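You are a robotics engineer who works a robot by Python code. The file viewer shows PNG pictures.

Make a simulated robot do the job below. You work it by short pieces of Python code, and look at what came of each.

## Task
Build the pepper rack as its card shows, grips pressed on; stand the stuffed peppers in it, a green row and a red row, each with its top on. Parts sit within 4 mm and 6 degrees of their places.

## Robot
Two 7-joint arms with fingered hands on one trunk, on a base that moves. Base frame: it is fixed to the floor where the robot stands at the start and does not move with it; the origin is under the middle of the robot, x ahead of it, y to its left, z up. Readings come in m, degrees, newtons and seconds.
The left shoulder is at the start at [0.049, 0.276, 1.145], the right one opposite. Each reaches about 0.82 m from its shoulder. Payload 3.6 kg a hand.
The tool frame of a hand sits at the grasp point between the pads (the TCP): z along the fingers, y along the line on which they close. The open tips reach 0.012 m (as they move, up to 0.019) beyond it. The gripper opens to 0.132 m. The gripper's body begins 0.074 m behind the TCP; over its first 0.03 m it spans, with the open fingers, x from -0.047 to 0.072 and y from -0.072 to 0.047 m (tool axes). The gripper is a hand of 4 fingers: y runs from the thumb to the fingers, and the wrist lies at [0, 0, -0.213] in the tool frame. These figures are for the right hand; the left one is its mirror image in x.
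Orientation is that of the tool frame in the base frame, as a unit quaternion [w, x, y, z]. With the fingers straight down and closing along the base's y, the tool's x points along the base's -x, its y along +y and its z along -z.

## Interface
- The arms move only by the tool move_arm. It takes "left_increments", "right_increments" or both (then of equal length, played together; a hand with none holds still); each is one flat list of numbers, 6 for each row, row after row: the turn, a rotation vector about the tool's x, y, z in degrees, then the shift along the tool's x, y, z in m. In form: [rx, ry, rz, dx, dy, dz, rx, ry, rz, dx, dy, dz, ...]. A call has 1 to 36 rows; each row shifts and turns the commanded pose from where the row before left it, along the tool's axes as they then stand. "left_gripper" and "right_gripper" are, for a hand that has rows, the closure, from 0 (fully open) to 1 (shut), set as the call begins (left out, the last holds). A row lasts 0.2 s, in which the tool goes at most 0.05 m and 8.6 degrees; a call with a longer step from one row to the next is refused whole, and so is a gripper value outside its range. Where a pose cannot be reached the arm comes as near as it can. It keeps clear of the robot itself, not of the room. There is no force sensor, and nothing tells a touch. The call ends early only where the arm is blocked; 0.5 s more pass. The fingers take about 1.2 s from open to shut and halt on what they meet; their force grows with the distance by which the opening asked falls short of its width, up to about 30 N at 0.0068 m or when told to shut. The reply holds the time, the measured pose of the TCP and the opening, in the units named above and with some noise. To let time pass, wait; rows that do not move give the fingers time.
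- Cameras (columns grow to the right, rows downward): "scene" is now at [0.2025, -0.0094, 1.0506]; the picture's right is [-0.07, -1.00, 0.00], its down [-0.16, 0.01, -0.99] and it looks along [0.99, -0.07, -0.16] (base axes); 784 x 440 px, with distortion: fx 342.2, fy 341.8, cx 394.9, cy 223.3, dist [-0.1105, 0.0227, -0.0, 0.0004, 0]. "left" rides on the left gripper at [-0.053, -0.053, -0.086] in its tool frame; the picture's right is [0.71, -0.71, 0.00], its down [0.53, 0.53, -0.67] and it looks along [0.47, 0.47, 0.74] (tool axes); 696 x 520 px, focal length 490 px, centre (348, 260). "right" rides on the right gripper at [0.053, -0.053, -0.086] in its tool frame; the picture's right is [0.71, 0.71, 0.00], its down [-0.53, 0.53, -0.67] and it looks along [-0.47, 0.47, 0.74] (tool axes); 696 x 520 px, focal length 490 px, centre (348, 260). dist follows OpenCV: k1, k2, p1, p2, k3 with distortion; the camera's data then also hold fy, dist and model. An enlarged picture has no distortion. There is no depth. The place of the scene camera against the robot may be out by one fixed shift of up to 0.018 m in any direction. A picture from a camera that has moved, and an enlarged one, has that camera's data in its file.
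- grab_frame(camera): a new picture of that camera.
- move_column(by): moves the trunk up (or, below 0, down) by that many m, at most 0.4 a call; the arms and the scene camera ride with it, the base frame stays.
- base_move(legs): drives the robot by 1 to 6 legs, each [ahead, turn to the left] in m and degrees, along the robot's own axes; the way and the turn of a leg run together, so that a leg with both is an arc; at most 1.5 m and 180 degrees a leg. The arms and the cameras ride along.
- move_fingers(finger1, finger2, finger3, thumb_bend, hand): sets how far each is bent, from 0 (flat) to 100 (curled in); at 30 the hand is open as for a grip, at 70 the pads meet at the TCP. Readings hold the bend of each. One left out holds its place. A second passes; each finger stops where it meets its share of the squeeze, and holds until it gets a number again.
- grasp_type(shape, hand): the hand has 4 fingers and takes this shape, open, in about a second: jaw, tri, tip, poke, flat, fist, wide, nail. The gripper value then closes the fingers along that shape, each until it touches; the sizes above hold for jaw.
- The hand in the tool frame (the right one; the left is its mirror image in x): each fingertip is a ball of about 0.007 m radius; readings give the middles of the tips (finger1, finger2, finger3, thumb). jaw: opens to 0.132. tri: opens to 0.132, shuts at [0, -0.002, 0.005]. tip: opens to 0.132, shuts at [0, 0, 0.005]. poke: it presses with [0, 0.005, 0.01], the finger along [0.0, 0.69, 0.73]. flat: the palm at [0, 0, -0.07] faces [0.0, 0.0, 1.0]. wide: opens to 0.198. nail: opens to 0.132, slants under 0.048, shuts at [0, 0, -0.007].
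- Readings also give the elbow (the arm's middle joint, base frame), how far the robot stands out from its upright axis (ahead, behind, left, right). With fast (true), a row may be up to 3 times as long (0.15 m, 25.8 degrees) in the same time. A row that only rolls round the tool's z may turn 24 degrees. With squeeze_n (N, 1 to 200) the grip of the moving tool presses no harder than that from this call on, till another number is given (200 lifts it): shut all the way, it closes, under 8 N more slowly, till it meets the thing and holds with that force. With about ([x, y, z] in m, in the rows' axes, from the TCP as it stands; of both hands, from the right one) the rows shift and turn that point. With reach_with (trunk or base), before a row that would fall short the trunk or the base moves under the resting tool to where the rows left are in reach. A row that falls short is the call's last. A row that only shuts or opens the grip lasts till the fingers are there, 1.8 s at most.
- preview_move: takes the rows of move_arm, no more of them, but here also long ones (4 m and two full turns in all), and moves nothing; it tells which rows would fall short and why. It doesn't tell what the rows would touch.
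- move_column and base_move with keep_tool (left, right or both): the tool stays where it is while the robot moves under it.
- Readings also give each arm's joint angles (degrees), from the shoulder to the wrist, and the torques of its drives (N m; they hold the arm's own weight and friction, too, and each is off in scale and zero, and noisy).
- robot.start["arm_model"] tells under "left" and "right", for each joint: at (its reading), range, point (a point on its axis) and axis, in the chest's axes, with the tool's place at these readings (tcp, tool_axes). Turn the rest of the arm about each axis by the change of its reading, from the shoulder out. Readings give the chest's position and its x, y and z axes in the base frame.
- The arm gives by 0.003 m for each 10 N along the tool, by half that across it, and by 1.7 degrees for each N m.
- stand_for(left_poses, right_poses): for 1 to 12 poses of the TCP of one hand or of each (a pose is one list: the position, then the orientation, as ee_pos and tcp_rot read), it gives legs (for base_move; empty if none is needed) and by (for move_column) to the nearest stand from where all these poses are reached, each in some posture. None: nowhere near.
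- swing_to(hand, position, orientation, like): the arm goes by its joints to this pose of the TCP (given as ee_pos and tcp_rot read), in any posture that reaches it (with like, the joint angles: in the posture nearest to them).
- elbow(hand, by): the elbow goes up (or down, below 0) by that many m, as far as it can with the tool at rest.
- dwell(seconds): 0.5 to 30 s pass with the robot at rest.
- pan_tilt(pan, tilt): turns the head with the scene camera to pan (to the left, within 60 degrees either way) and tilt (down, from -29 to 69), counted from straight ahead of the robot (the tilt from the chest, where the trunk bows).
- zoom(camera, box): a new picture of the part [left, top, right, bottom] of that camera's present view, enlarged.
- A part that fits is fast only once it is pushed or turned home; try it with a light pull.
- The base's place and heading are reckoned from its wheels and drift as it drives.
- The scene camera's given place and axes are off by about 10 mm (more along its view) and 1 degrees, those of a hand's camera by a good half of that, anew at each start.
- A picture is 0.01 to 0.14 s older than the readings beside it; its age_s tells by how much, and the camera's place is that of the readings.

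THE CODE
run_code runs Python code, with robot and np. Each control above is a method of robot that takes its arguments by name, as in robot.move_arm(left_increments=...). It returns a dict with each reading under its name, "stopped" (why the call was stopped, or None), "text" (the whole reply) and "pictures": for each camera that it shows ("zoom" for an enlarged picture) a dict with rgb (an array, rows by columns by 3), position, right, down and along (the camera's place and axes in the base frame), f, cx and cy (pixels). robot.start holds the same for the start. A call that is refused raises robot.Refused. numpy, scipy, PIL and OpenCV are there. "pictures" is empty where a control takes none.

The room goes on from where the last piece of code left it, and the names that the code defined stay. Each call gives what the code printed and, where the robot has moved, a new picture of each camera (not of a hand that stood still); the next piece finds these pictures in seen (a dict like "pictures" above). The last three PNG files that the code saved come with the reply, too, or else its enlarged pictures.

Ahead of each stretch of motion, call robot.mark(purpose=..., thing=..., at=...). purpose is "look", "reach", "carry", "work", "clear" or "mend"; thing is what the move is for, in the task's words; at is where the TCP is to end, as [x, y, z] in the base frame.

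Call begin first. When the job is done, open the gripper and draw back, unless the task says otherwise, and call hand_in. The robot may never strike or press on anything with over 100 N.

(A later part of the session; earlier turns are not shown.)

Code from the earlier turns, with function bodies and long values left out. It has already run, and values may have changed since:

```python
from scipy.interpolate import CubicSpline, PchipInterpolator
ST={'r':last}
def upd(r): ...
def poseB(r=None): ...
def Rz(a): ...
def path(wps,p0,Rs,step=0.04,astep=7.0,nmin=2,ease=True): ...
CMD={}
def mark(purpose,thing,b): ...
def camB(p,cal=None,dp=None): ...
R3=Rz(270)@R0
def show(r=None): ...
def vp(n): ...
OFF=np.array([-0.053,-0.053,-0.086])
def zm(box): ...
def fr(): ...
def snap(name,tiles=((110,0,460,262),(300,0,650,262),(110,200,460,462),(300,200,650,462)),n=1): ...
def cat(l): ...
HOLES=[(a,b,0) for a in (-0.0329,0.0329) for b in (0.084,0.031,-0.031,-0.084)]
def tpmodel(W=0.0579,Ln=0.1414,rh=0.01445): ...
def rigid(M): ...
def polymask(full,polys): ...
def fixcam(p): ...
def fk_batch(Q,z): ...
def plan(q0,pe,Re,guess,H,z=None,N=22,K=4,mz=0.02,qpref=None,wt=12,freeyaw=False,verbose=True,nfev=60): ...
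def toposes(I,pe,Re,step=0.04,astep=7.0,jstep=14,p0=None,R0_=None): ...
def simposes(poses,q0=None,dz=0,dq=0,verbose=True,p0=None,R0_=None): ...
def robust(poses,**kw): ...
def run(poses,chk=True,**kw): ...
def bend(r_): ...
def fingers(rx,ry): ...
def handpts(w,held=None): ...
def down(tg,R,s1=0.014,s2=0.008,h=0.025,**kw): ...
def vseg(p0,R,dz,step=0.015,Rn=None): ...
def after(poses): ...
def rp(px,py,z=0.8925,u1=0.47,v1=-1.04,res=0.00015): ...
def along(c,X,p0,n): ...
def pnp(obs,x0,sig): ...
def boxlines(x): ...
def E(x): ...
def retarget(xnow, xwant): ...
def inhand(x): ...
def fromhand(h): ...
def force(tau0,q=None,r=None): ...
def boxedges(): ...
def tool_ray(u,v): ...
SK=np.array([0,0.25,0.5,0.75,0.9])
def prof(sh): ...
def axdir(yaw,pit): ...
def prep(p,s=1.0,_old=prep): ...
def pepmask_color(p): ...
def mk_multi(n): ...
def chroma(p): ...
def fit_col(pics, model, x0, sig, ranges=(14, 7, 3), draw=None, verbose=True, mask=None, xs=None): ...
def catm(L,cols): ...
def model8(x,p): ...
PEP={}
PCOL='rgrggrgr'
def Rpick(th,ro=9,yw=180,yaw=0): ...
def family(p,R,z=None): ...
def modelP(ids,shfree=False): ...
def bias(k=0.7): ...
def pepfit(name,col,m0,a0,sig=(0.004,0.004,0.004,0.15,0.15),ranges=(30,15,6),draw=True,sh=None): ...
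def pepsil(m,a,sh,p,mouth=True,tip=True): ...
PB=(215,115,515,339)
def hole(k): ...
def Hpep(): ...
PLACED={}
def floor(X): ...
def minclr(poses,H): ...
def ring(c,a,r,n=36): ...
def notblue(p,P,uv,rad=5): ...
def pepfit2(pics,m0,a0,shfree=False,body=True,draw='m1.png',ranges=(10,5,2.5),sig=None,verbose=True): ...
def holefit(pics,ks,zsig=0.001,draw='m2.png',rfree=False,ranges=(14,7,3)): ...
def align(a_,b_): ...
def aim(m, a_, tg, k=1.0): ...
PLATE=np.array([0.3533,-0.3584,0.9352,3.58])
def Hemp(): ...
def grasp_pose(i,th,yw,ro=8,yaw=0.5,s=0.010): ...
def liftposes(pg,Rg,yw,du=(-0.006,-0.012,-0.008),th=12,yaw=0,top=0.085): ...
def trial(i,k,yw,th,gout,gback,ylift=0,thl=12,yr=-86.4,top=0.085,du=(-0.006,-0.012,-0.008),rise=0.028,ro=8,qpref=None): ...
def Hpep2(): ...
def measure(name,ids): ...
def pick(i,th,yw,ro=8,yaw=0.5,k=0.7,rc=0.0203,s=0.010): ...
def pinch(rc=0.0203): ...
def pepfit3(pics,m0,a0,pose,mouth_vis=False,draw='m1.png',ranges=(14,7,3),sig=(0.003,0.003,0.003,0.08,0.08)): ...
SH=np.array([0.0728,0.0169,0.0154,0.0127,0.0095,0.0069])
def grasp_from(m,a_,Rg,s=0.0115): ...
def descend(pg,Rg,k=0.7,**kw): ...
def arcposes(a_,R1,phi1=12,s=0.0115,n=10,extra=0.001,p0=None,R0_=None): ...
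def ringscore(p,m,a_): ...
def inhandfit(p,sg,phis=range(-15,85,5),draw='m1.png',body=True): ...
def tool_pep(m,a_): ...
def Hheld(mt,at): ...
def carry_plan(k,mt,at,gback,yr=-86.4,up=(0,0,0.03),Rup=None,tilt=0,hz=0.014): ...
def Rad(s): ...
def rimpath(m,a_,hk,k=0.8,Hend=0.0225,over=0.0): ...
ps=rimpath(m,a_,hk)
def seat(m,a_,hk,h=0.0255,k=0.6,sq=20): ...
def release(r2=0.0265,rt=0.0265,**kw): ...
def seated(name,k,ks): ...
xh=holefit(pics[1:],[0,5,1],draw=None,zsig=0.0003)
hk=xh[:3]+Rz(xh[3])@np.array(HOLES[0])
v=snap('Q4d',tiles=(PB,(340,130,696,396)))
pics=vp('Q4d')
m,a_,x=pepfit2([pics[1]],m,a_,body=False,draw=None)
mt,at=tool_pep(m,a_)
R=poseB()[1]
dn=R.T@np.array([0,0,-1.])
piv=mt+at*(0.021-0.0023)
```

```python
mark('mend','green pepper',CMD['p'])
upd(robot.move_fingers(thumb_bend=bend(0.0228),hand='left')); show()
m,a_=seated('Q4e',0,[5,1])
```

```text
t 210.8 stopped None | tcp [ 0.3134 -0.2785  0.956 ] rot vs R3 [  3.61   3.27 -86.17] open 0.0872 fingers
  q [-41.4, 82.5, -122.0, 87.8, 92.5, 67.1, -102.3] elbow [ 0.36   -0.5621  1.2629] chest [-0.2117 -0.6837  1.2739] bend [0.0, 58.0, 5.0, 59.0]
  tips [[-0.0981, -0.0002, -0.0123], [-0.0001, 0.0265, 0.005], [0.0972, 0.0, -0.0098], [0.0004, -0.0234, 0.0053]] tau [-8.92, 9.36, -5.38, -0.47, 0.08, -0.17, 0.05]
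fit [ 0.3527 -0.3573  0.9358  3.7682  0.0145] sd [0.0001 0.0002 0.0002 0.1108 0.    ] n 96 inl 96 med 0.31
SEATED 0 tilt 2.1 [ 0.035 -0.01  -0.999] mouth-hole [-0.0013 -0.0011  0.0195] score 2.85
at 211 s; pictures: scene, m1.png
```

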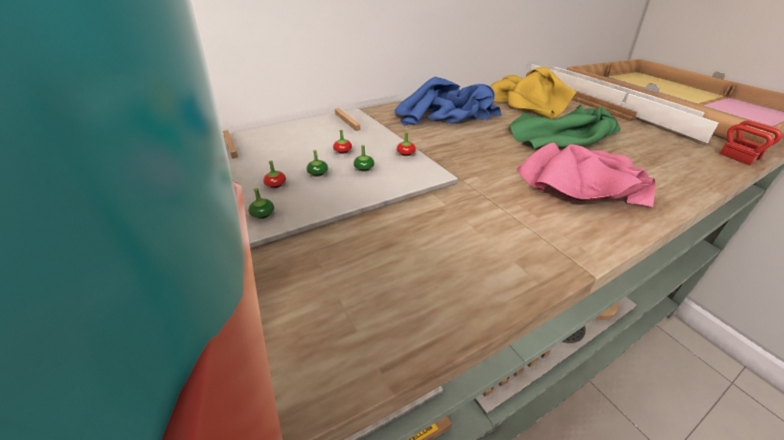

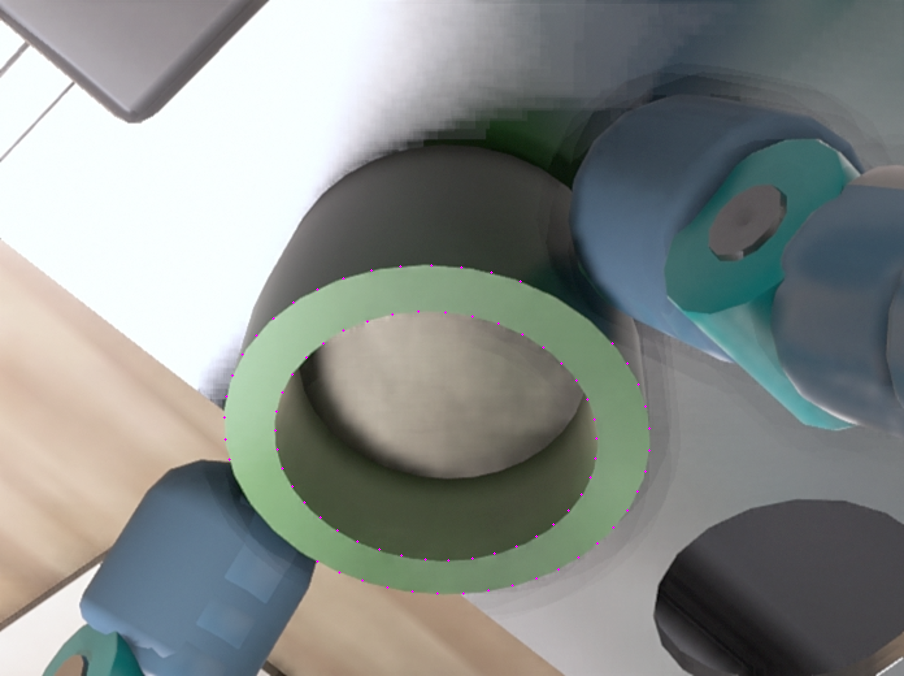

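```python
mark('clear','green pepper',CMD['p']+[0,0,0.028])
upd(robot.move_fingers(thumb_bend=bend(0.0268),hand='left')); show()
m,a_=seated('Q4f',0,[5,1])
```

```text
t 211.7 stopped None | tcp [ 0.3133 -0.2785  0.9559] rot vs R3 [  3.61   3.27 -86.17] open 0.089 fingers
  q [-41.4, 82.5, -121.9, 87.8, 92.5, 67.1, -102.4] elbow [ 0.36   -0.5621  1.2629] chest [-0.2118 -0.6838  1.2739] bend [0.0, 58.0, 5.0, 58.0]
  tips [[-0.0981, -0.0002, -0.0123], [-0.0001, 0.0265, 0.005], [0.0972, 0.0, -0.0098], [-0.0006, -0.0281, 0.0054]] tau [-8.98, 9.53, -5.41, -0.52, 0.12, -0.18, 0.04]
fit [ 0.3527 -0.3574  0.9357  3.7171  0.0145] sd [0.0001 0.0002 0.0002 0.1088 0.    ] n 95 inl 95 med 0.2
SEATED 0 tilt 2.1 [ 0.036 -0.009 -0.999] mouth-hole [-0.0013 -0.0011  0.0196] score 2.84
at 212 s; pictures: scene, m1.png
```

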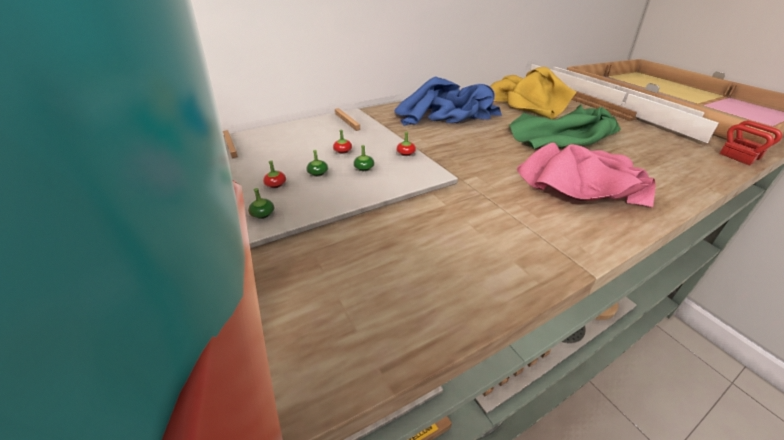

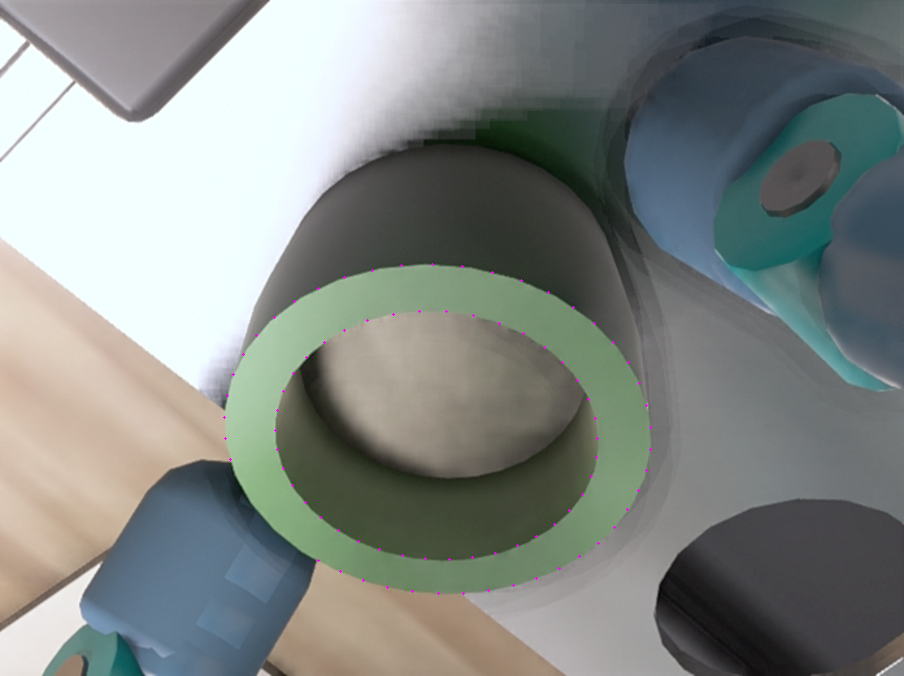

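```python
def trial(i,k,yw,th,gout,gback,thl=16,yr=-86.4,rise=0.026,ro=8,yaw=0.5,qpref=None,ylift=None):
    a0=axdir(0.5,9.2); Rg=Rpick(th,ro,yw,yaw); pg=grasp_from(PEP[i],a0,Rg); hov=pg-0.036*Rg[:,2]
    ps0=[(CMD['p']+[0,0,z],CMD['R']) for z in (0.006,0.015,rise)]; q=after(ps0)
    I=plan(q,hov,Rg,gout,Hemp(),mz=0.018,qpref=qpref); ps1=toposes(I,hov,Rg,step=0.04,p0=ps0[-1][0],R0_=ps0[-1][1])
    ps2=path([(pg,Rg)],hov,Rg,0.01,4,ease=False); R1=Rpick(thl,0,yw,yaw); ps3=arcposes(a0,R1,p0=pg,R0_=Rg)
    sg=1 if yw==180 else -1
    ps3+=path([(ps3[-1][0]+[0.01,0,0.03],Rpick(thl,0,yw,yaw+sg*5))],ps3[-1][0],R1,0.014,4,ease=False)
    ok=robust(ps0+ps1+ps2+ps3); d=simposes(ps0+ps1+ps2+ps3,verbose=False); print(' at grasp',d['Q'][len(ps0+ps1+ps2)].round(0),'ok',ok,'clr',minclr(ps0+ps1,Hemp()))
    Re=Rz(yr)@R3; pe=hole(k)+[0,0,0.085]
    I2=plan(d['q'],pe,Re,gback,Hpep2(),mz=0.018); ps4=toposes(I2,pe,Re,step=0.035,p0=ps3[-1][0],R0_=ps3[-1][1])
    ok2=robust(ps0+ps1+ps2+ps3+ps4); print(' ok',ok2,'clr',minclr(ps4,Hpep2()))
    return dict(out=ps0+ps1,pg=pg,Rg=Rg,I=I,I2=I2,R1=R1,i=i,k=k,yw=yw,sg=sg,gback=gback,yaw=yaw,thl=thl)
PEP[1]=np.array([0.4282,-0.6472,0.885]); PEP[5]=np.array([0.327,-0.6475,0.885]); PEP[2]=np.array([0.4285,-0.7065,0.885]); PEP[6]=np.array([0.3272,-0.7062,0.885])
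T1=trial(1,1,180,10,[[-25,110,-115,105,70,50,-120],[-5,115,-105,100,42,35,-137]],[[-15,130,-105,115,50,45,-120],[-35,100,-130,100,85,70,-95]])
T0=trial(1,1,0,10,[[-30,110,-110,105,65,45,-30],[-30,115,-80,100,42,35,40]],[[-30,130,-90,115,50,45,0],[-35,100,-130,100,85,70,-95]])
```

```text
plan end [  -9.  117.  -96.  102.   39.   33. -133.] {'hor': 0.132, 'zc': -0.002, 'card': 0.088, 'hcard': 0.192, 'wall': 0.058, 'shelf': 0.069, 'mar': 23.927, 'tilt': 12.79, 'sv': 0.064, 'len': 0.408, 'err': 0.0, 'cost': 7.701}
  sim n 38 [ -12.  126.  -89.  111.   20.   33. -109.] mar 21 dq 5 err 0.0001 clr [0.082 0.095 0.044]
  sim n 38 [  -7.  125.  -93.  111.   17.   32. -107.] mar 20 dq 6 err 0.0001 clr [0.083 0.095 0.042]
  sim n 38 [ -17.  126.  -86.  111.   23.   34. -111.] mar 20 dq 5 err 0.0001 clr [0.081 0.095 0.047]
 at grasp [  -7.  112.  -96.  101.   42.   29. -135.] ok True clr [-0.003  0.006  0.017  0.018  0.034  0.034  0.034  0.036  0.037  0.036  0.035  0.034  0.022  0.016  0.019  0.018  0.021  0.028  0.016  0.004 -0.002]
plan end [ -35.   93. -132.   99.   87.   75. -104.] {'hor': 0.245, 'zc': -0.012, 'card': 0.092, 'hcard': 0.166, 'wall': 0.095, 'shelf': 0.04, 'mar': 13.623, 'tilt': 16.007, 'sv': 0.074, 'len': 0.357, 'err': 0.0, 'cost': 8.007}
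  sim n 57 [ -35.   93. -133.   99.   87.   76. -104.] mar 13 dq 10 err 0.0001 clr [0.082 0.095 0.04 ]
  sim n 57 [ -31.   91. -138.   99.   89.   77. -104.] mar 7 dq 9 err 0.0001 clr [0.083 0.095 0.035]
  sim n 57 [ -39.   94. -128.   99.   85.   75. -104.] mar 18 dq 10 err 0.0001 clr [0.081 0.095 0.044]
 ok True clr [-0.01  -0.006 -0.001  0.004  0.009  0.015  0.021  0.028  0.035  0.044  0.04   0.029  0.016  0.023  0.045  0.041  0.028  0.017  0.012]
plan end [-18. 117. -87. 102.  42.  34.  45.] {'hor': 0.161, 'zc': -0.002, 'card': 0.088, 'hcard': 0.183, 'wall': 0.086, 'shelf': 0.072, 'mar': 23.846, 'tilt': 12.789, 'sv': 0.066, 'len': 0.4, 'err': 0.0, 'cost': 9.359}
  sim n 35 [-21. 126. -80. 111.  20.  32.  64.] mar 21 dq 13 err 0.0001 clr [0.082 0.095 0.045]
  sim n 35 [-16. 125. -84. 111.  16.  32.  66.] mar 20 dq 13 err 0.0001 clr [0.083 0.095 0.043]
  sim n 35 [-26. 127. -77. 111.  23.  33.  61.] mar 20 dq 13 err 0.0001 clr [0.081 0.095 0.048]
 at grasp [-16. 112. -87. 101.  43.  30.  44.] ok True clr [-0.003  0.006  0.017  0.017  0.024  0.04   0.034  0.028  0.035  0.045  0.026  0.018  0.03   0.018  0.025  0.017  0.004 -0.002]
plan end [ -36.   93. -132.   99.   86.   75. -104.] {'hor': 0.093, 'zc': -0.012, 'card': 0.093, 'hcard': 0.078, 'wall': 0.124, 'shelf': 0.04, 'mar': 13.502, 'tilt': 16.011, 'sv': 0.073, 'len': 0.355, 'err': 0.0, 'cost': 13.009}
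  sim n 65 [ -35.   93. -133.   99.   87.   76. -104.] mar 12 dq 13 err 0.0001 clr [0.082 0.095 0.04 ]
  sim n 65 [ -31.   91. -138.   99.   88.   77. -104.] mar 6 dq 13 err 0.0001 clr [0.083 0.095 0.035]
  sim n 65 [ -39.   94. -128.   99.   85.   74. -104.] mar 18 dq 13 err 0.0001 clr [0.081 0.095 0.045]
 ok True clr [-0.01  -0.005  0.     0.006  0.012  0.02   0.029  0.041  0.039  0.016  0.019  0.02   0.036  0.043  0.042  0.04   0.039  0.037  0.035  0.033  0.031
  0.029  0.026  0.023  0.02   0.019  0.017  0.015  0.013  0.012]
at 212 s; pictures: none, as the robot has not moved
```

```python
def look_pep(T,name):
    i=T['i']; box=(215,50,565,312) if T['yw']==180 else (130,0,480,262)
    v=snap(name,tiles=(box,)); a0=axdir(0.5,9.2)
    m0,a1=pepfit([v['tiles'][0]],PCOL[i],PEP[i],a0,sig=(0.004,0.004,0.0005,0.05,0.02),draw=False)
    m,a_=pepfit3([v['tiles'][0]],m0,a1,poseB(),T['yw']==180,ranges=(8,4,2.5),sig=(0.003,0.003,0.002,0.05,0.03))
    c=camB(v['full'])[0]; zz=0.885+0.4*np.clip(m[2]-0.885,-0.002,0.002); m=c+(m-c)*(zz-c[2])/(m[2]-c[2]); print('use',m,'yaw',np.degrees(np.arctan2(-a_[1],-a_[0])).round(1)); return m,a_
T=T1; mark('reach','green pepper',T['pg']); run(T['out'],squeeze_n=20)
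m,a_=look_pep(T,'P1')
```

```text
t 216.4 stopped None | tcp [ 0.4257 -0.6421  0.9243] rot vs R3 [ -15.63  -12.59 -177.82] open 0.089 fingers
  q [-11.4, 117.4, -93.7, 101.9, 39.8, 34.2, -133.5] elbow [ 0.3621 -0.6874  1.3946] chest [-0.2116 -0.6841  1.2739] bend [0.0, 58.0, 5.0, 58.0]
  tips [[-0.0981, -0.0002, -0.0123], [-0.0001, 0.0265, 0.005], [0.0972, 0.0, -0.0098], [-0.0006, -0.0281, 0.0054]] tau [-0.66, 11.96, -1.32, -1.98, 0.04, 0.09, 0.02]
  err [ 0.0018 -0.0006  0.0007] [-0.07  0.07 -0.14]
mouth [ 0.4266 -0.6458  0.8846] axis [-0.989 -0.01  -0.147] tilt 81.6 | tool: mouth [-0.0084  0.0016  0.0389] axis [0.948 0.04  0.315] n 68 med 0.36 sd [0.0001 0.0001 0.0003 0.0033 0.002 ]
mouth [ 0.4268 -0.6458  0.8849] axis [-0.989 -0.015 -0.147] | tool: mouth [-0.0085  0.0015  0.0386] axis [0.948 0.036 0.315] pinch s -0.0024 axis off [-0.0108  0.0014  0.0324] n 134 med 0.19
use [ 0.4268 -0.6458  0.8849] yaw 0.9
at 216 s; pictures: scene, left, m1.png
```

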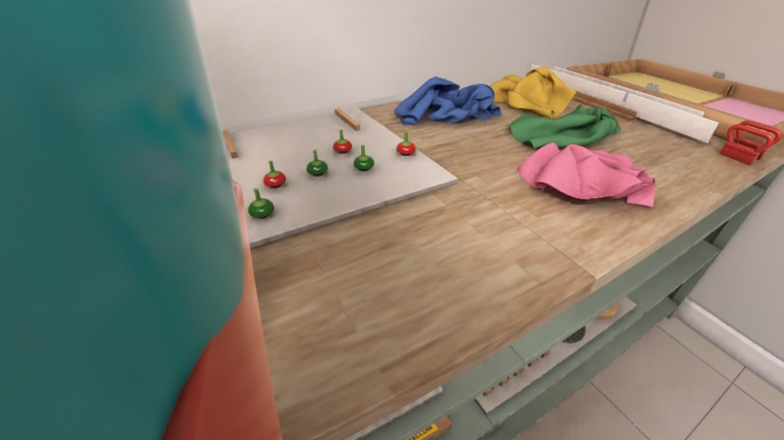

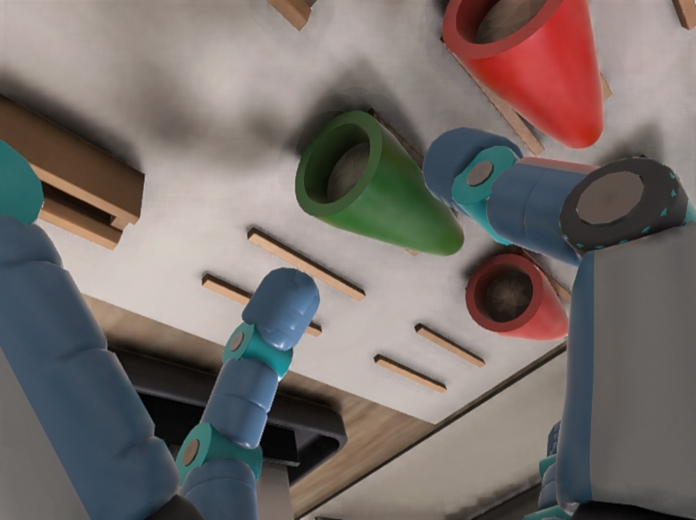

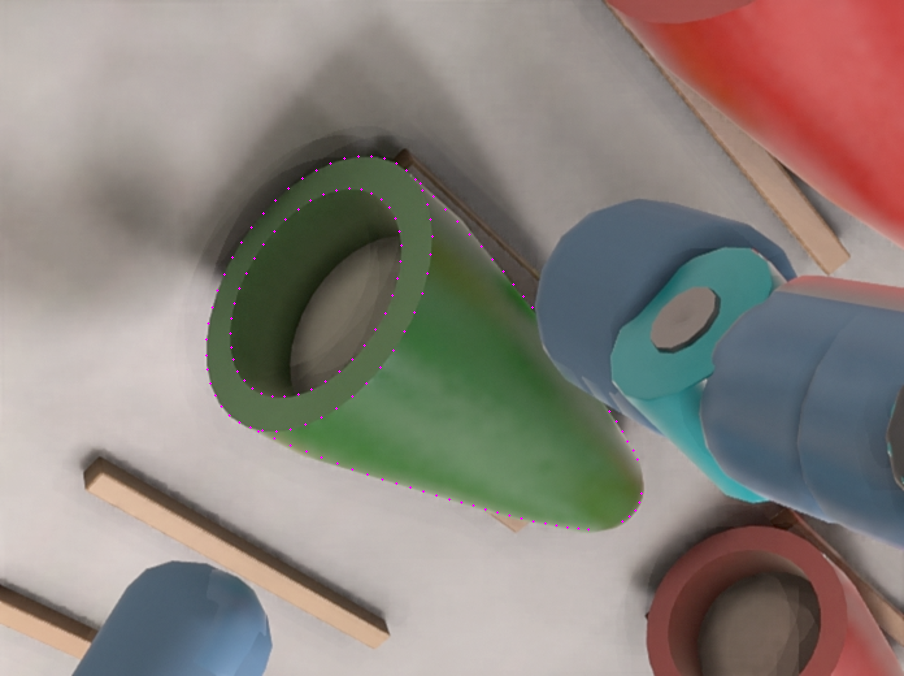

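```python
def take(T,m,a_,name,s=0.0105,dz=-0.0006):
    Rg=T['Rg']; pg=grasp_from(m,a_,Rg,s)+[0,0,dz]; descend(pg,Rg,squeeze_n=8)
    box=(220,110,570,372) if T['yw']==180 else (130,20,540,327)
    def chk():
        p=zm(box); m2,a2=pepfit3([p],m,a_,poseB(),T['yw']==180,ranges=(14,7,3),draw=None); R=poseB()[1]; pin=CMD['est']+0.0055*R[:,2]; s2=(pin-m2)@a2
        return m2,a2,s2,m2+s2*a2-pin
    m2,a2,s2,off=chk(); print('s',round(s2,4),'axis - pinch',off.round(4))
    if abs(off[2])>0.0015 or not 0.008<s2<0.0135 or abs(off[1])>0.0025:
        print('not closing'); return None
    pinch(0.0203); return m2,a2,s2
g=take(T,m,a_,'P1b')
```

```text
t 217.7 stopped None | tcp [ 0.4186 -0.6443  0.8877] rot vs R3 [ -15.44  -12.62 -177.72] open 0.089 fingers
  q [-10.3, 111.9, -93.3, 100.2, 42.7, 30.5, -136.1] elbow [ 0.3739 -0.6846  1.3678] chest [-0.2117 -0.6842  1.2739] bend [0.0, 58.0, 5.0, 58.0]
  tips [[-0.0981, -0.0002, -0.0123], [-0.0001, 0.0265, 0.005], [0.0972, 0.0, -0.0098], [-0.0006, -0.0281, 0.0054]] tau [-0.51, 12.31, -0.92, -1.73, 0.03, 0.1, 0.05]
  err [ 0.002   0.0006 -0.0001] [-0.08 -0.04 -0.02]
landed off by [0.0007 0.0009 0.0002]
mouth [ 0.4272 -0.6468  0.8855] axis [-0.989 -0.017 -0.145] | tool: mouth [-0.0095 -0.0024  0.0016] axis [0.95  0.035 0.312] pinch s 0.0103 axis off [ 0.0003 -0.002  -0.0007] n 136 med 0.28
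s 0.0103 axis - pinch [-0.0001 -0.0019  0.001 ]
t 219.0 stopped None | tcp [ 0.4185 -0.6442  0.8879] rot vs R3 [ -15.62  -12.58 -177.71] open 0.087 fingers
  q [-10.4, 111.9, -93.3, 100.3, 42.7, 30.5, -136.2] elbow [ 0.3739 -0.6846  1.3678] chest [-0.2117 -0.6842  1.2739] bend [0.0, 61.0, 5.0, 61.0]
  tips [[-0.0981, -0.0002, -0.0123], [0.0004, 0.0222, 0.0052], [0.0972, 0.0, -0.0098], [-0.0015, -0.0207, 0.0049]] tau [-0.81, 12.28, -1.4, -1.82, 0.09, 0.02, 0.02]
[[ 0.5172 -0.6419  0.8828]
 [ 0.4165 -0.6229  0.8798]
 [ 0.3245 -0.6436  0.9145]
 [ 0.4198 -0.6654  0.8857]]
at 219 s; pictures: scene, left, 521_zoom.png
```

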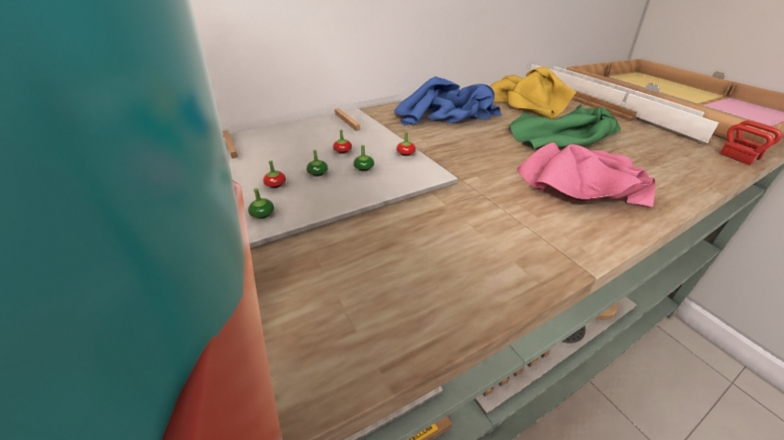

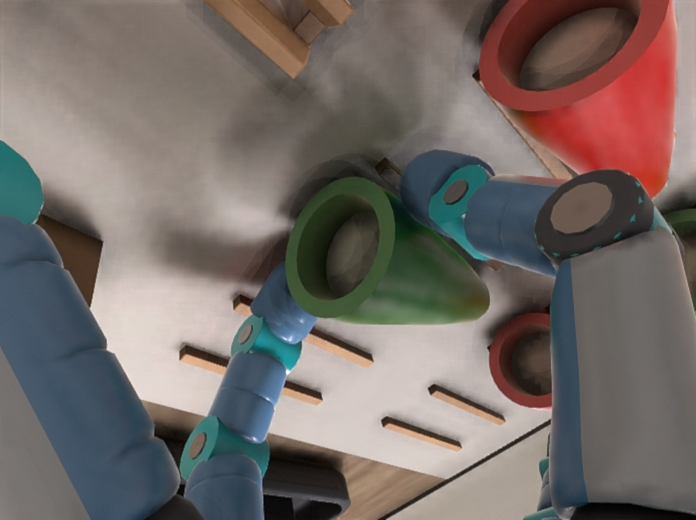

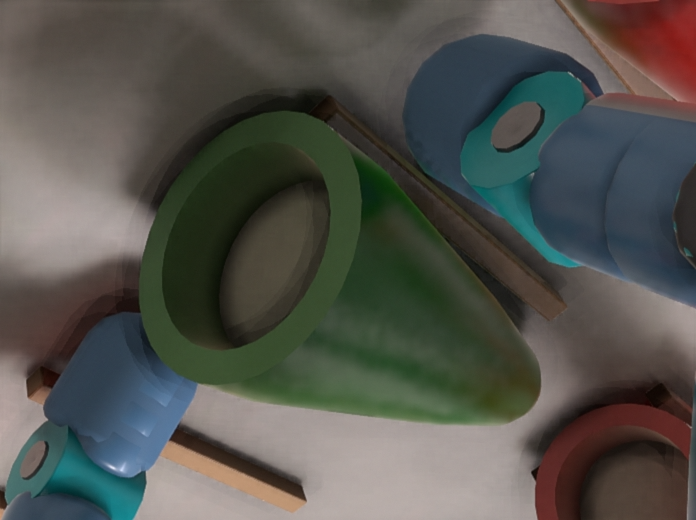

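```python
def raise_pep(T,g,name,sq=2.0,n=12,phi1=15):
    m2,a2,s2=g; mark('carry',{'r':'red','g':'green'}[PCOL[T['i']]]+' pepper',hole(T['k'])+[0,0,0.022])
    fr(); p0=CMD['p']+0.5*(CMD['est']-CMD['p'])
    ps=arcposes(a2,T['R1'],phi1=phi1,s=s2,n=n,extra=0.0,p0=p0,R0_=CMD['R']); assert robust(ps)
    run(ps,squeeze_n=sq); v=snap(name,tiles=((200,105,520,344),)); return inhandfit(v['tiles'][0],T['sg'])
m,a_=raise_pep(T,g,'P1c')
```

```text
sim n 12 [ -15.  121.  -85.  111.   19.   28. -113.] mar 26 dq 3 err 0.0 clr [0.101 0.1   0.064]
  sim n 12 [ -18.  120.  -83.  110.   21.   28. -114.] mar 27 dq 3 err 0.0 clr [0.105 0.1   0.063]
  sim n 12 [ -12.  122.  -88.  111.   18.   28. -112.] mar 25 dq 3 err 0.0001 clr [0.098 0.1   0.064]
t 221.8 stopped None | tcp [ 0.377  -0.6455  0.9351] rot vs R3 [ -24.72   -0.22 -177.51] open 0.0872 fingers
  q [-14.8, 121.5, -85.8, 110.3, 20.3, 28.9, -113.6] elbow [ 0.3524 -0.7008  1.413 ] chest [-0.2117 -0.6842  1.2739] bend [0.0, 60.0, 5.0, 61.0]
  tips [[-0.0981, -0.0002, -0.0123], [-0.0001, 0.0225, 0.0063], [0.0972, 0.0, -0.0098], [-0.0015, -0.0207, 0.0049]] tau [0.66, 11.23, -0.72, -1.36, 0.04, -0.01, 0.09]
  err [0.0011 0.0006 0.0012] [-0.03 -0.15  0.29]
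mouth [ 0.3731 -0.6453  0.9392] axis [-0.183 -0.008 -0.983] | tool: mouth [ 0.0044  0.0004 -0.0039] axis [-0.092 -0.005  0.996] pinch s 0.0098 axis off [0.0035 0.0004 0.0003] n 118 med 0.15
  score 2.61 from plumb 10.6 in hand -5.3 tip [ 0.3598 -0.6459  0.8677]
at 222 s; pictures: scene, left, m1.png
```

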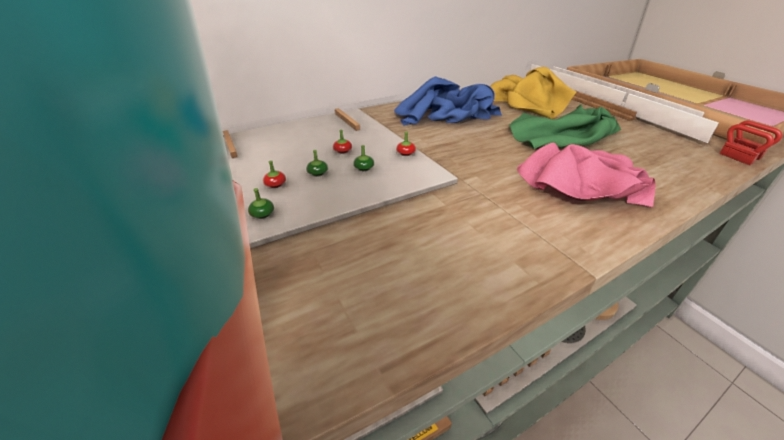

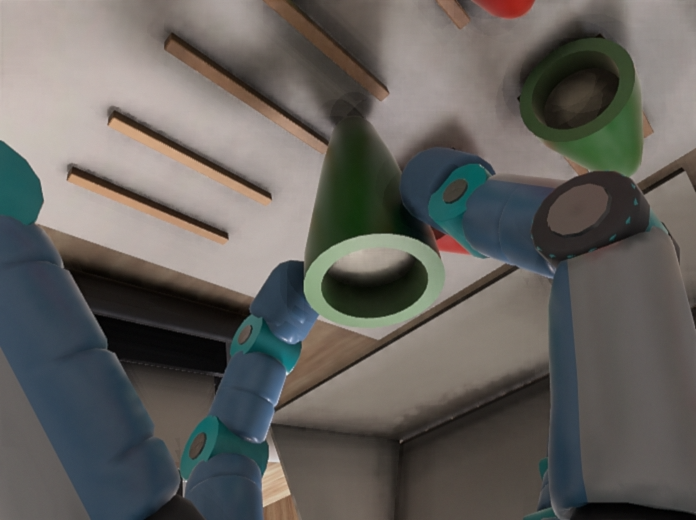

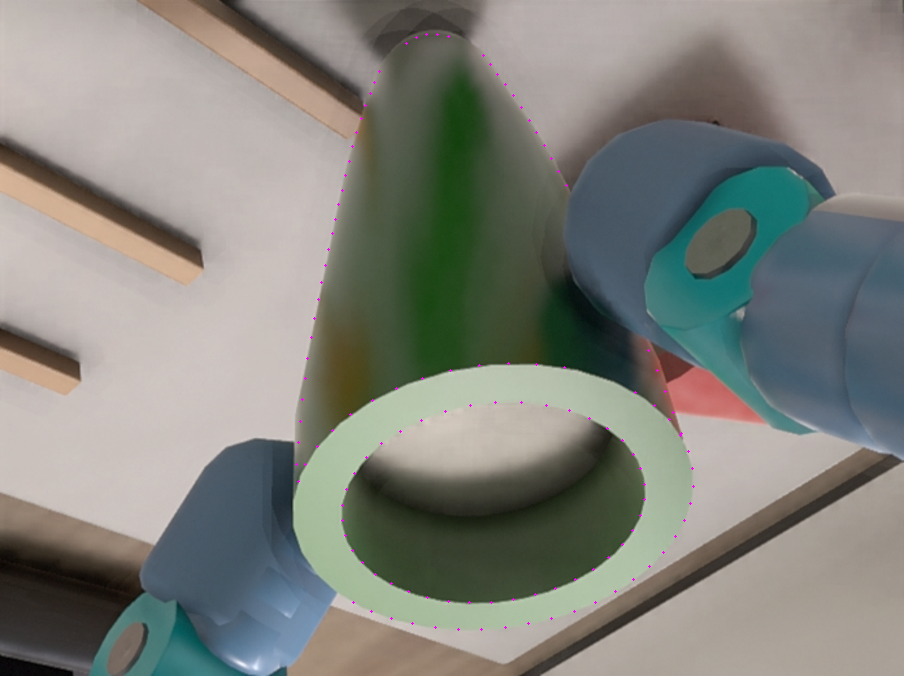

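```python
ps=[(CMD['p']+[0,0,z],CMD['R']) for z in (0.0003,0.003,0.008,0.013)]
run(ps,squeeze_n=8); v=snap('P1d',tiles=((200,95,530,342),))
def inhandfit(p,sg,phis=range(-15,85,5),draw='m1.png',body=True):
    R=poseB()[1]; t=camB(p,np.zeros(6))[0]-R@OFF; C=[]
    for ph in phis:
        at=np.array([sg*np.sin(np.radians(ph)),0.01,np.cos(np.radians(ph))])
        for s in (0.007,0.0095,0.012):
            for d in (-0.004,-0.002,0.0,0.002):
                for y in (-0.0015,0.001):
                    mt=np.array([0,y,0.0055])-s*at+d*np.array([-sg*at[2],0,sg*at[0]]); C.append((ringscore(p,t+R@mt,R@at),mt,at))
    C.sort(key=lambda c:-c[0]); out=[]
    for sc,mt,at in C[:5]:
        m,a_,x=pepfit2([p],t+R@mt,R@at,body=False,draw=None,ranges=(10,5,2.5),verbose=False); out.append((ringscore(p,m,a_),m,a_))
    sc,m,a_=max(out,key=lambda c:c[0])
    m,a_=pepfit3([p],m,a_,poseB(),True,draw=draw,ranges=(4,2.5)) if body else pepfit2([p],m,a_,body=False,draw=draw,ranges=(2.5,))[:2]
    at=R.T@a_; print('  score',round(sc,2),'from plumb',np.degrees(np.arccos(-a_[2])).round(1),'in hand',np.degrees(np.arctan2(sg*at[0],at[2])).round(1),'tip',(m+a_*SH[0]).round(4))
    return m,a_
m,a_=inhandfit(v['tiles'][0],1,range(-15,20,5)); mt,at=tool_pep(m,a_)
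ps=carry_plan(1,mt,at,T['gback'],up=(0.008,0.002,0.02),Rup=Rpick(16,0,180,5))
```

```text
t 223.0 stopped None | tcp [ 0.3758 -0.6458  0.9483] rot vs R3 [ -24.75   -0.4  -177.5 ] open 0.0872 fingers
  q [-14.7, 123.9, -86.4, 111.7, 20.6, 30.1, -114.0] elbow [ 0.3472 -0.7038  1.4236] chest [-0.2116 -0.6842  1.2739] bend [0.0, 61.0, 5.0, 61.0]
  tips [[-0.0981, -0.0002, -0.0123], [-0.0003, 0.0217, 0.0045], [0.0972, 0.0, -0.0098], [-0.0015, -0.0207, 0.0049]] tau [0.23, 10.95, -0.95, -1.78, -0.02, 0.1, 0.05]
  err [-0.0001  0.0002  0.0014] [-0.14 -0.13  0.31]
mouth [ 0.3708 -0.6455  0.953 ] axis [-0.032  0.012 -0.999] | tool: mouth [ 0.006   0.     -0.0035] axis [-0.243  0.015  0.97 ] pinch s 0.0102 axis off [0.0035 0.0002 0.0009] n 125 med 0.19
  score 2.8 from plumb 1.9 in hand -14.1 tip [ 0.3685 -0.6446  0.8802]
plan end [ -33.   96. -132.  102.   86.   73. -104.] {'hor': 0.18, 'zc': -0.01, 'card': 0.094, 'hcard': 0.166, 'wall': 0.096, 'shelf': 0.04, 'mar': 13.848, 'tilt': 16.015, 'sv': 0.076, 'len': 0.344, 'err': 0.0, 'cost': 7.177}
  sim n 19 [ -32.   95. -133.  102.   86.   73. -104.] mar 13 dq 8 err 0.0001 clr [0.093 0.112 0.04 ]
  sim n 19 [ -29.   94. -137.  101.   87.   74. -104.] mar 9 dq 8 err 0.0001 clr [0.095 0.112 0.035]
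  sim n 19 [ -35.   96. -130.  102.   85.   72. -104.] mar 17 dq 7 err 0.0001 clr [0.091 0.112 0.044]
 ok True clr [-0.02  -0.01  -0.008 -0.003  0.003  0.008  0.015  0.022  0.03   0.039  0.031  0.022  0.017  0.023  0.049  0.046  0.036  0.021  0.011]
[[   0.384   -0.644    0.967  -15.     126.     -88.     111.      23.      34.    -112.   ]
 [   0.387   -0.592    0.991  -18.     127.     -98.     110.      37.      41.    -102.   ]
 [   0.384   -0.543    1.021  -20.     127.    -109.     110.      49.      50.     -96.   ]
 [   0.373   -0.499    1.048  -22.     125.    -119.     112.      59.      57.     -95.   ]
 [   0.358   -0.455    1.055  -24.     120.    -126.     112.      67.      61.     -96.   ]
 [   0.338   -0.412    1.051  -26.     113.    -131.     110.      72.      65.     -95.   ]
 [   0.323   -0.377    1.042  -29.     105.    -133.     107.      77.      69.     -95.   ]
 [   0.321   -0.352    1.023  -32.      98.    -133.     103.      83.      72.    -101.   ]]
at 223 s; pictures: scene, left, m1.png
```

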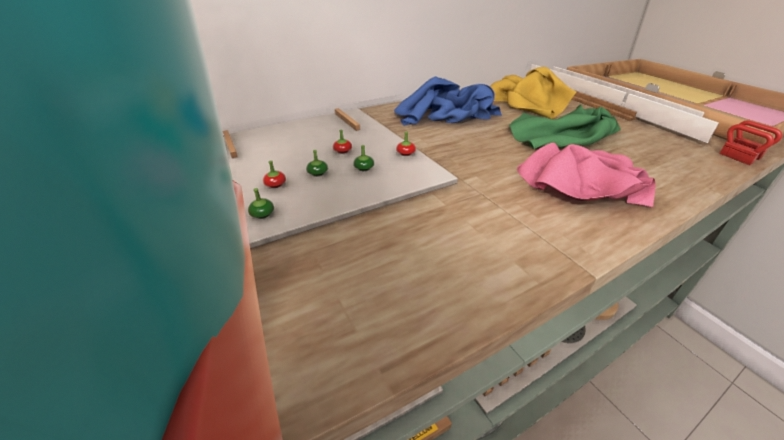

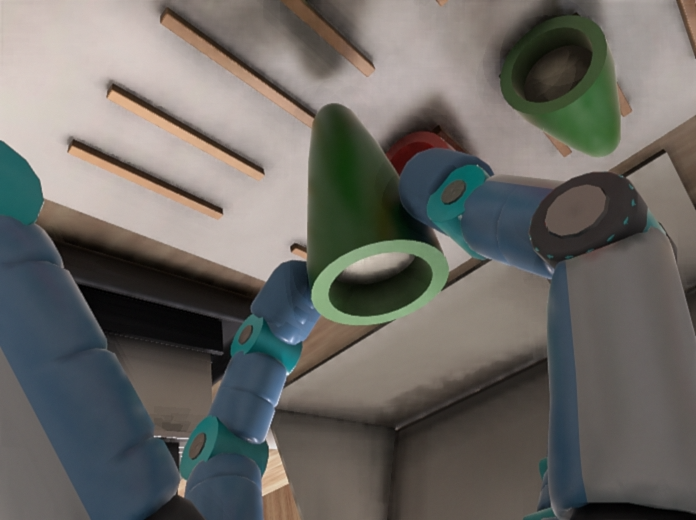

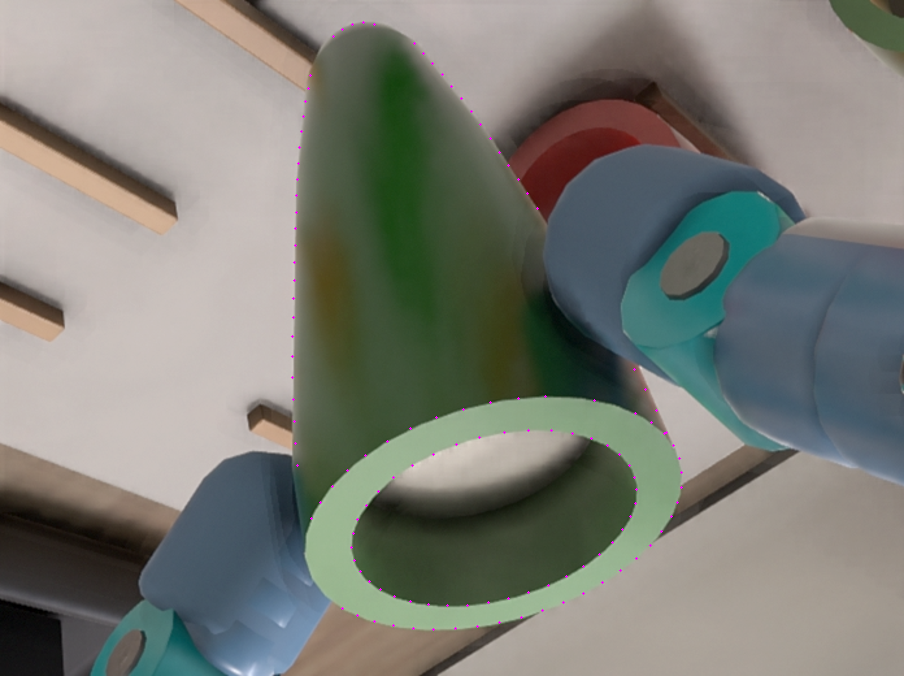

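```python
upd(robot.move_fingers(finger2=bend(0.0175),thumb_bend=bend(0.0198),hand='left')); show()
v=snap('P1e',tiles=((200,95,530,342),)); m,a_=inhandfit(v['tiles'][0],1,range(-25,5,5)); mt,at=tool_pep(m,a_)
ps=carry_plan(1,mt,at,T['gback'],up=(0.008,0.002,0.02),Rup=Rpick(16,0,180,5))
```

```text
t 223.9 stopped None | tcp [ 0.3756 -0.6456  0.9481] rot vs R3 [ -24.75   -0.4  -177.5 ] open 0.0865 fingers
  q [-14.7, 123.9, -86.4, 111.7, 20.6, 30.1, -114.0] elbow [ 0.3472 -0.7038  1.4236] chest [-0.2117 -0.6842  1.2739] bend [0.0, 59.0, 5.0, 63.0]
  tips [[-0.0981, -0.0002, -0.0123], [0.0004, 0.0243, 0.0067], [0.0972, 0.0, -0.0098], [0.0, -0.0191, 0.0053]] tau [0.19, 11.13, -0.77, -1.74, 0.07, 0.07, 0.05]
mouth [ 0.3806 -0.6514  0.9599] axis [ 0.075 -0.053 -0.996] | tool: mouth [-0.0015 -0.0061 -0.0131] axis [-0.344 -0.051  0.937] pinch s 0.0166 axis off [-0.0072 -0.0069 -0.003 ] n 54 med 0.57
  score 2.26 from plumb 5.3 in hand -20.2 tip [ 0.3861 -0.6552  0.8874]
plan end [ -30.   97. -132.  106.   87.   69. -107.] {'hor': 0.135, 'zc': -0.002, 'card': 0.094, 'hcard': 0.167, 'wall': 0.096, 'shelf': 0.039, 'mar': 13.949, 'tilt': 16.162, 'sv': 0.076, 'len': 0.334, 'err': 0.0, 'cost': 7.002}
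  sim n 18 [ -29.   97. -133.  106.   87.   70. -107.] mar 13 dq 8 err 0.0001 clr [0.094 0.112 0.039]
  sim n 18 [ -26.   96. -137.  106.   88.   71. -107.] mar 9 dq 8 err 0.0001 clr [0.095 0.112 0.035]
  sim n 18 [ -32.   98. -130.  107.   86.   69. -107.] mar 17 dq 8 err 0.0001 clr [0.091 0.112 0.044]
 ok True clr [-0.012 -0.002  0.     0.006  0.013  0.021  0.029  0.038  0.035  0.023  0.015  0.024  0.044  0.055  0.05   0.026  0.021  0.011]
[[   0.384   -0.644    0.967  -15.     126.     -88.     111.      23.      34.    -112.   ]
 [   0.387   -0.578    0.997  -18.     127.    -100.     110.      38.      43.    -104.   ]
 [   0.385   -0.524    1.03   -20.     126.    -112.     110.      51.      50.    -100.   ]
 [   0.371   -0.479    1.049  -22.     124.    -121.     112.      61.      55.     -98.   ]
 [   0.353   -0.444    1.049  -23.     119.    -127.     113.      69.      58.     -99.   ]
 [   0.333   -0.412    1.041  -25.     112.    -131.     112.      75.      62.     -99.   ]
 [   0.317   -0.385    1.031  -27.     106.    -133.     111.      81.      66.     -99.   ]
 [   0.311   -0.367    1.012  -29.      99.    -133.     108.      85.      69.    -105.   ]]
at 224 s; pictures: scene, m1.png
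```

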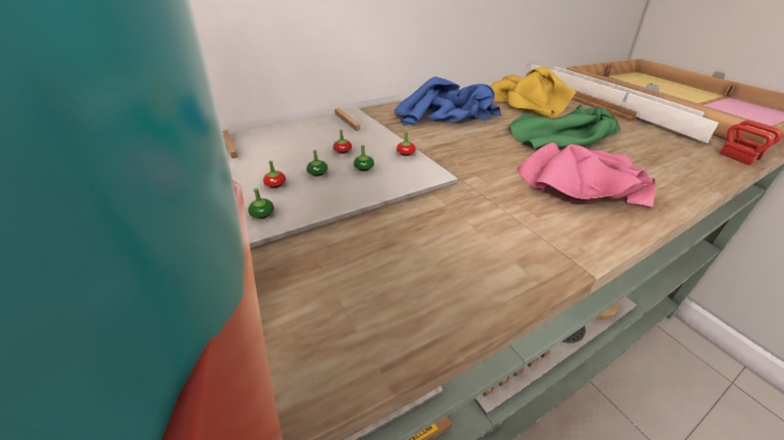

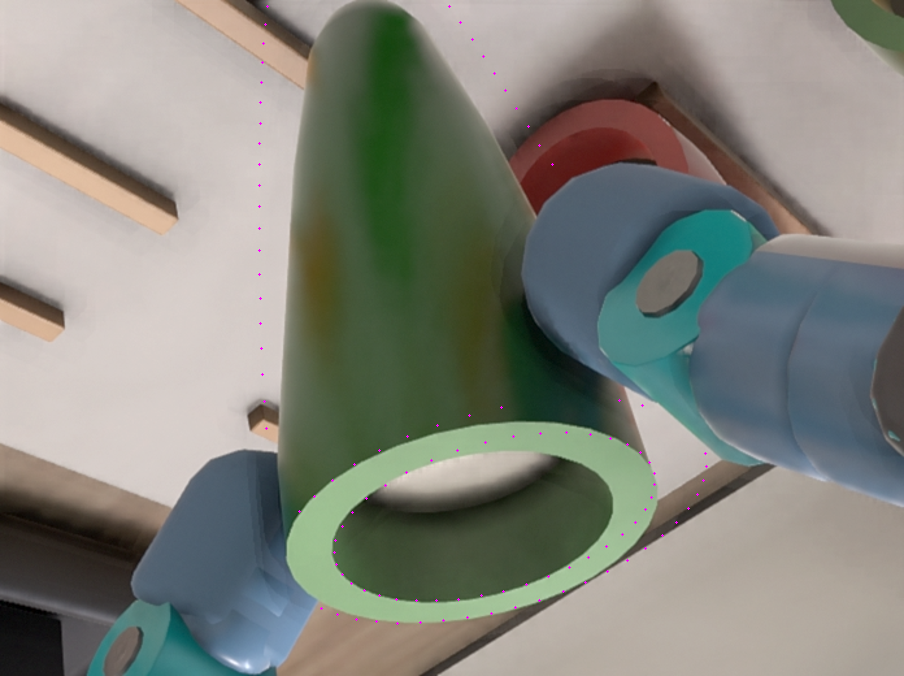

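```python
def inhandfit(p,sg,phis=range(-15,85,5),draw='m1.png',body=True):
    R=poseB()[1]; t=camB(p,np.zeros(6))[0]-R@OFF; C=[]; tp=np.array(ST['r']['left_fingertips']); y0=(tp[1,1]+tp[3,1])/2
    for ph in phis:
      for ay in (-0.05,0.02):
        at=np.array([sg*np.sin(np.radians(ph)),ay,np.cos(np.radians(ph))]); at/=np.linalg.norm(at)
        for s in (0.007,0.0095,0.012):
            for d in (-0.004,-0.002,0.0,0.002):
                for y in (y0-0.001,y0+0.0005):
                    mt=np.array([0,y,0.0055])-s*at+d*np.array([-sg*at[2],0,sg*at[0]]); C.append((ringscore(p,t+R@mt,R@at),mt,at))
    C.sort(key=lambda c:-c[0]); out=[]
    for sc,mt,at in C[:8]:
        m,a_,x=pepfit2([p],t+R@mt,R@at,body=False,draw=None,ranges=(8,4,2.5),verbose=False,sig=(0.0015,0.0015,0.0015,0.08,0.08)); out.append((ringscore(p,m,a_),m,a_))
    sc,m,a_=max(out,key=lambda c:c[0])
    m,a_=pepfit3([p],m,a_,poseB(),True,draw=draw,ranges=(4,2.5)) if body else pepfit2([p],m,a_,body=False,draw=draw,ranges=(2.5,))[:2]
    at=R.T@a_; print('  score',round(sc,2),'from plumb',np.degrees(np.arccos(-a_[2])).round(1),'in hand',np.degrees(np.arctan2(sg*at[0],at[2])).round(1),'tip',(m+a_*SH[0]).round(4))
    return m,a_
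m,a_=inhandfit(v['tiles'][0],1,range(-24,-8,3)); mt,at=tool_pep(m,a_)
```

```text
mouth [ 0.3698 -0.6424  0.9516] axis [-0.    -0.063 -0.998] | tool: mouth [ 0.0064  0.003  -0.0021] axis [-0.272 -0.061  0.96 ] pinch s 0.0092 axis off [0.0039 0.0025 0.0013] n 119 med 0.19
  score 2.88 from plumb 3.6 in hand -15.8 tip [ 0.3698 -0.647   0.8789]
at 224 s; pictures: m1.png
```

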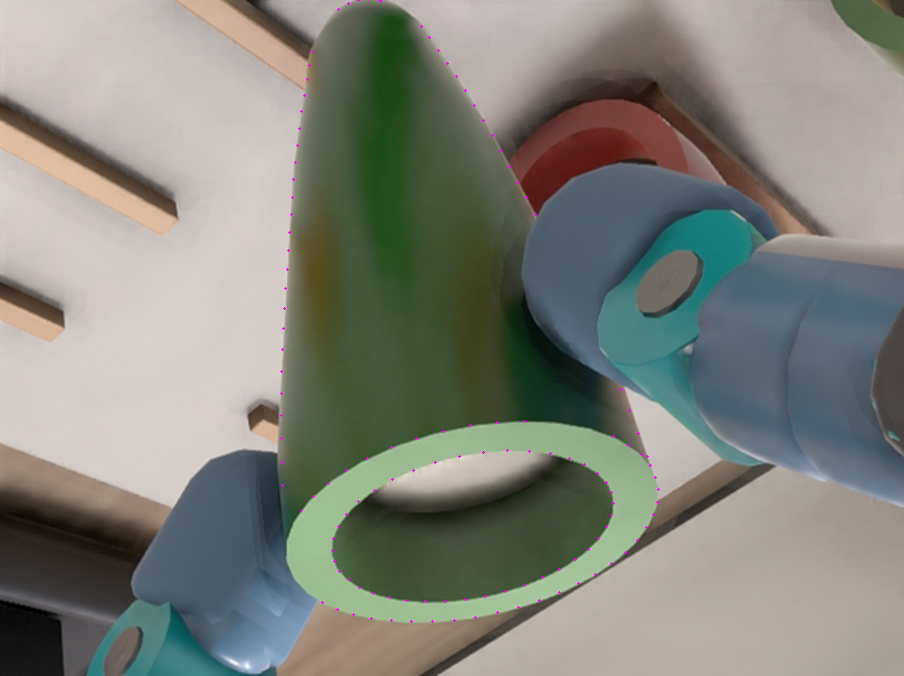

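```python
ps=path([(CMD['p']+[0.004,0.004,0.004],Rpick(15,0,180,2)),(np.array([0.392,-0.605,0.962]),Rpick(8,0,180,14))],CMD['p'],CMD['R'],0.01,3,ease=True); assert robust(ps)
run(ps,squeeze_n=16)
v=snap('P1f',tiles=((195,85,540,343),)); m,a_=inhandfit(v['tiles'][0],1,range(-24,0,3)); mt,at=tool_pep(m,a_)
```

```text
sim n 7 [  -8.  126. -101.  114.   40.   27. -126.] mar 21 dq 4 err 0.0001 clr [0.106 0.12  0.043]
  sim n 7 [  -5.  125. -104.  114.   38.   26. -124.] mar 22 dq 4 err 0.0001 clr [0.11  0.12  0.041]
  sim n 7 [ -12.  126.  -98.  115.   42.   28. -127.] mar 21 dq 4 err 0.0001 clr [0.103 0.12  0.046]
t 225.6 stopped None | tcp [ 0.3919 -0.6034  0.9634] rot vs R3 [ -11.16   -1.2  -165.73] open 0.0865 fingers
  q [-7.9, 125.9, -101.3, 114.0, 39.9, 27.3, -125.7] elbow [ 0.3387 -0.692   1.4384] chest [-0.2116 -0.684   1.2739] bend [0.0, 59.0, 5.0, 62.0]
  tips [[-0.0981, -0.0002, -0.0123], [-0.0001, 0.0235, 0.0073], [0.0972, 0.0, -0.0098], [0.0002, -0.018, 0.005]] tau [-0.58, 11.85, -1.58, -1.51, 0.08, -0.1, 0.05]
  err [-0.0001  0.0016  0.0014] [ 0.18 -0.28 -0.08]
mouth [ 0.3851 -0.6029  0.9662] axis [ 0.185 -0.027 -0.982] | tool: mouth [ 0.0071  0.003  -0.0025] axis [-0.303 -0.073  0.95 ] pinch s 0.0099 axis off [0.004  0.0023 0.0015] n 124 med 0.23
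  score 2.86 from plumb 10.8 in hand -17.7 tip [ 0.3986 -0.6048  0.8947]
at 226 s; pictures: scene, left, m1.png
```

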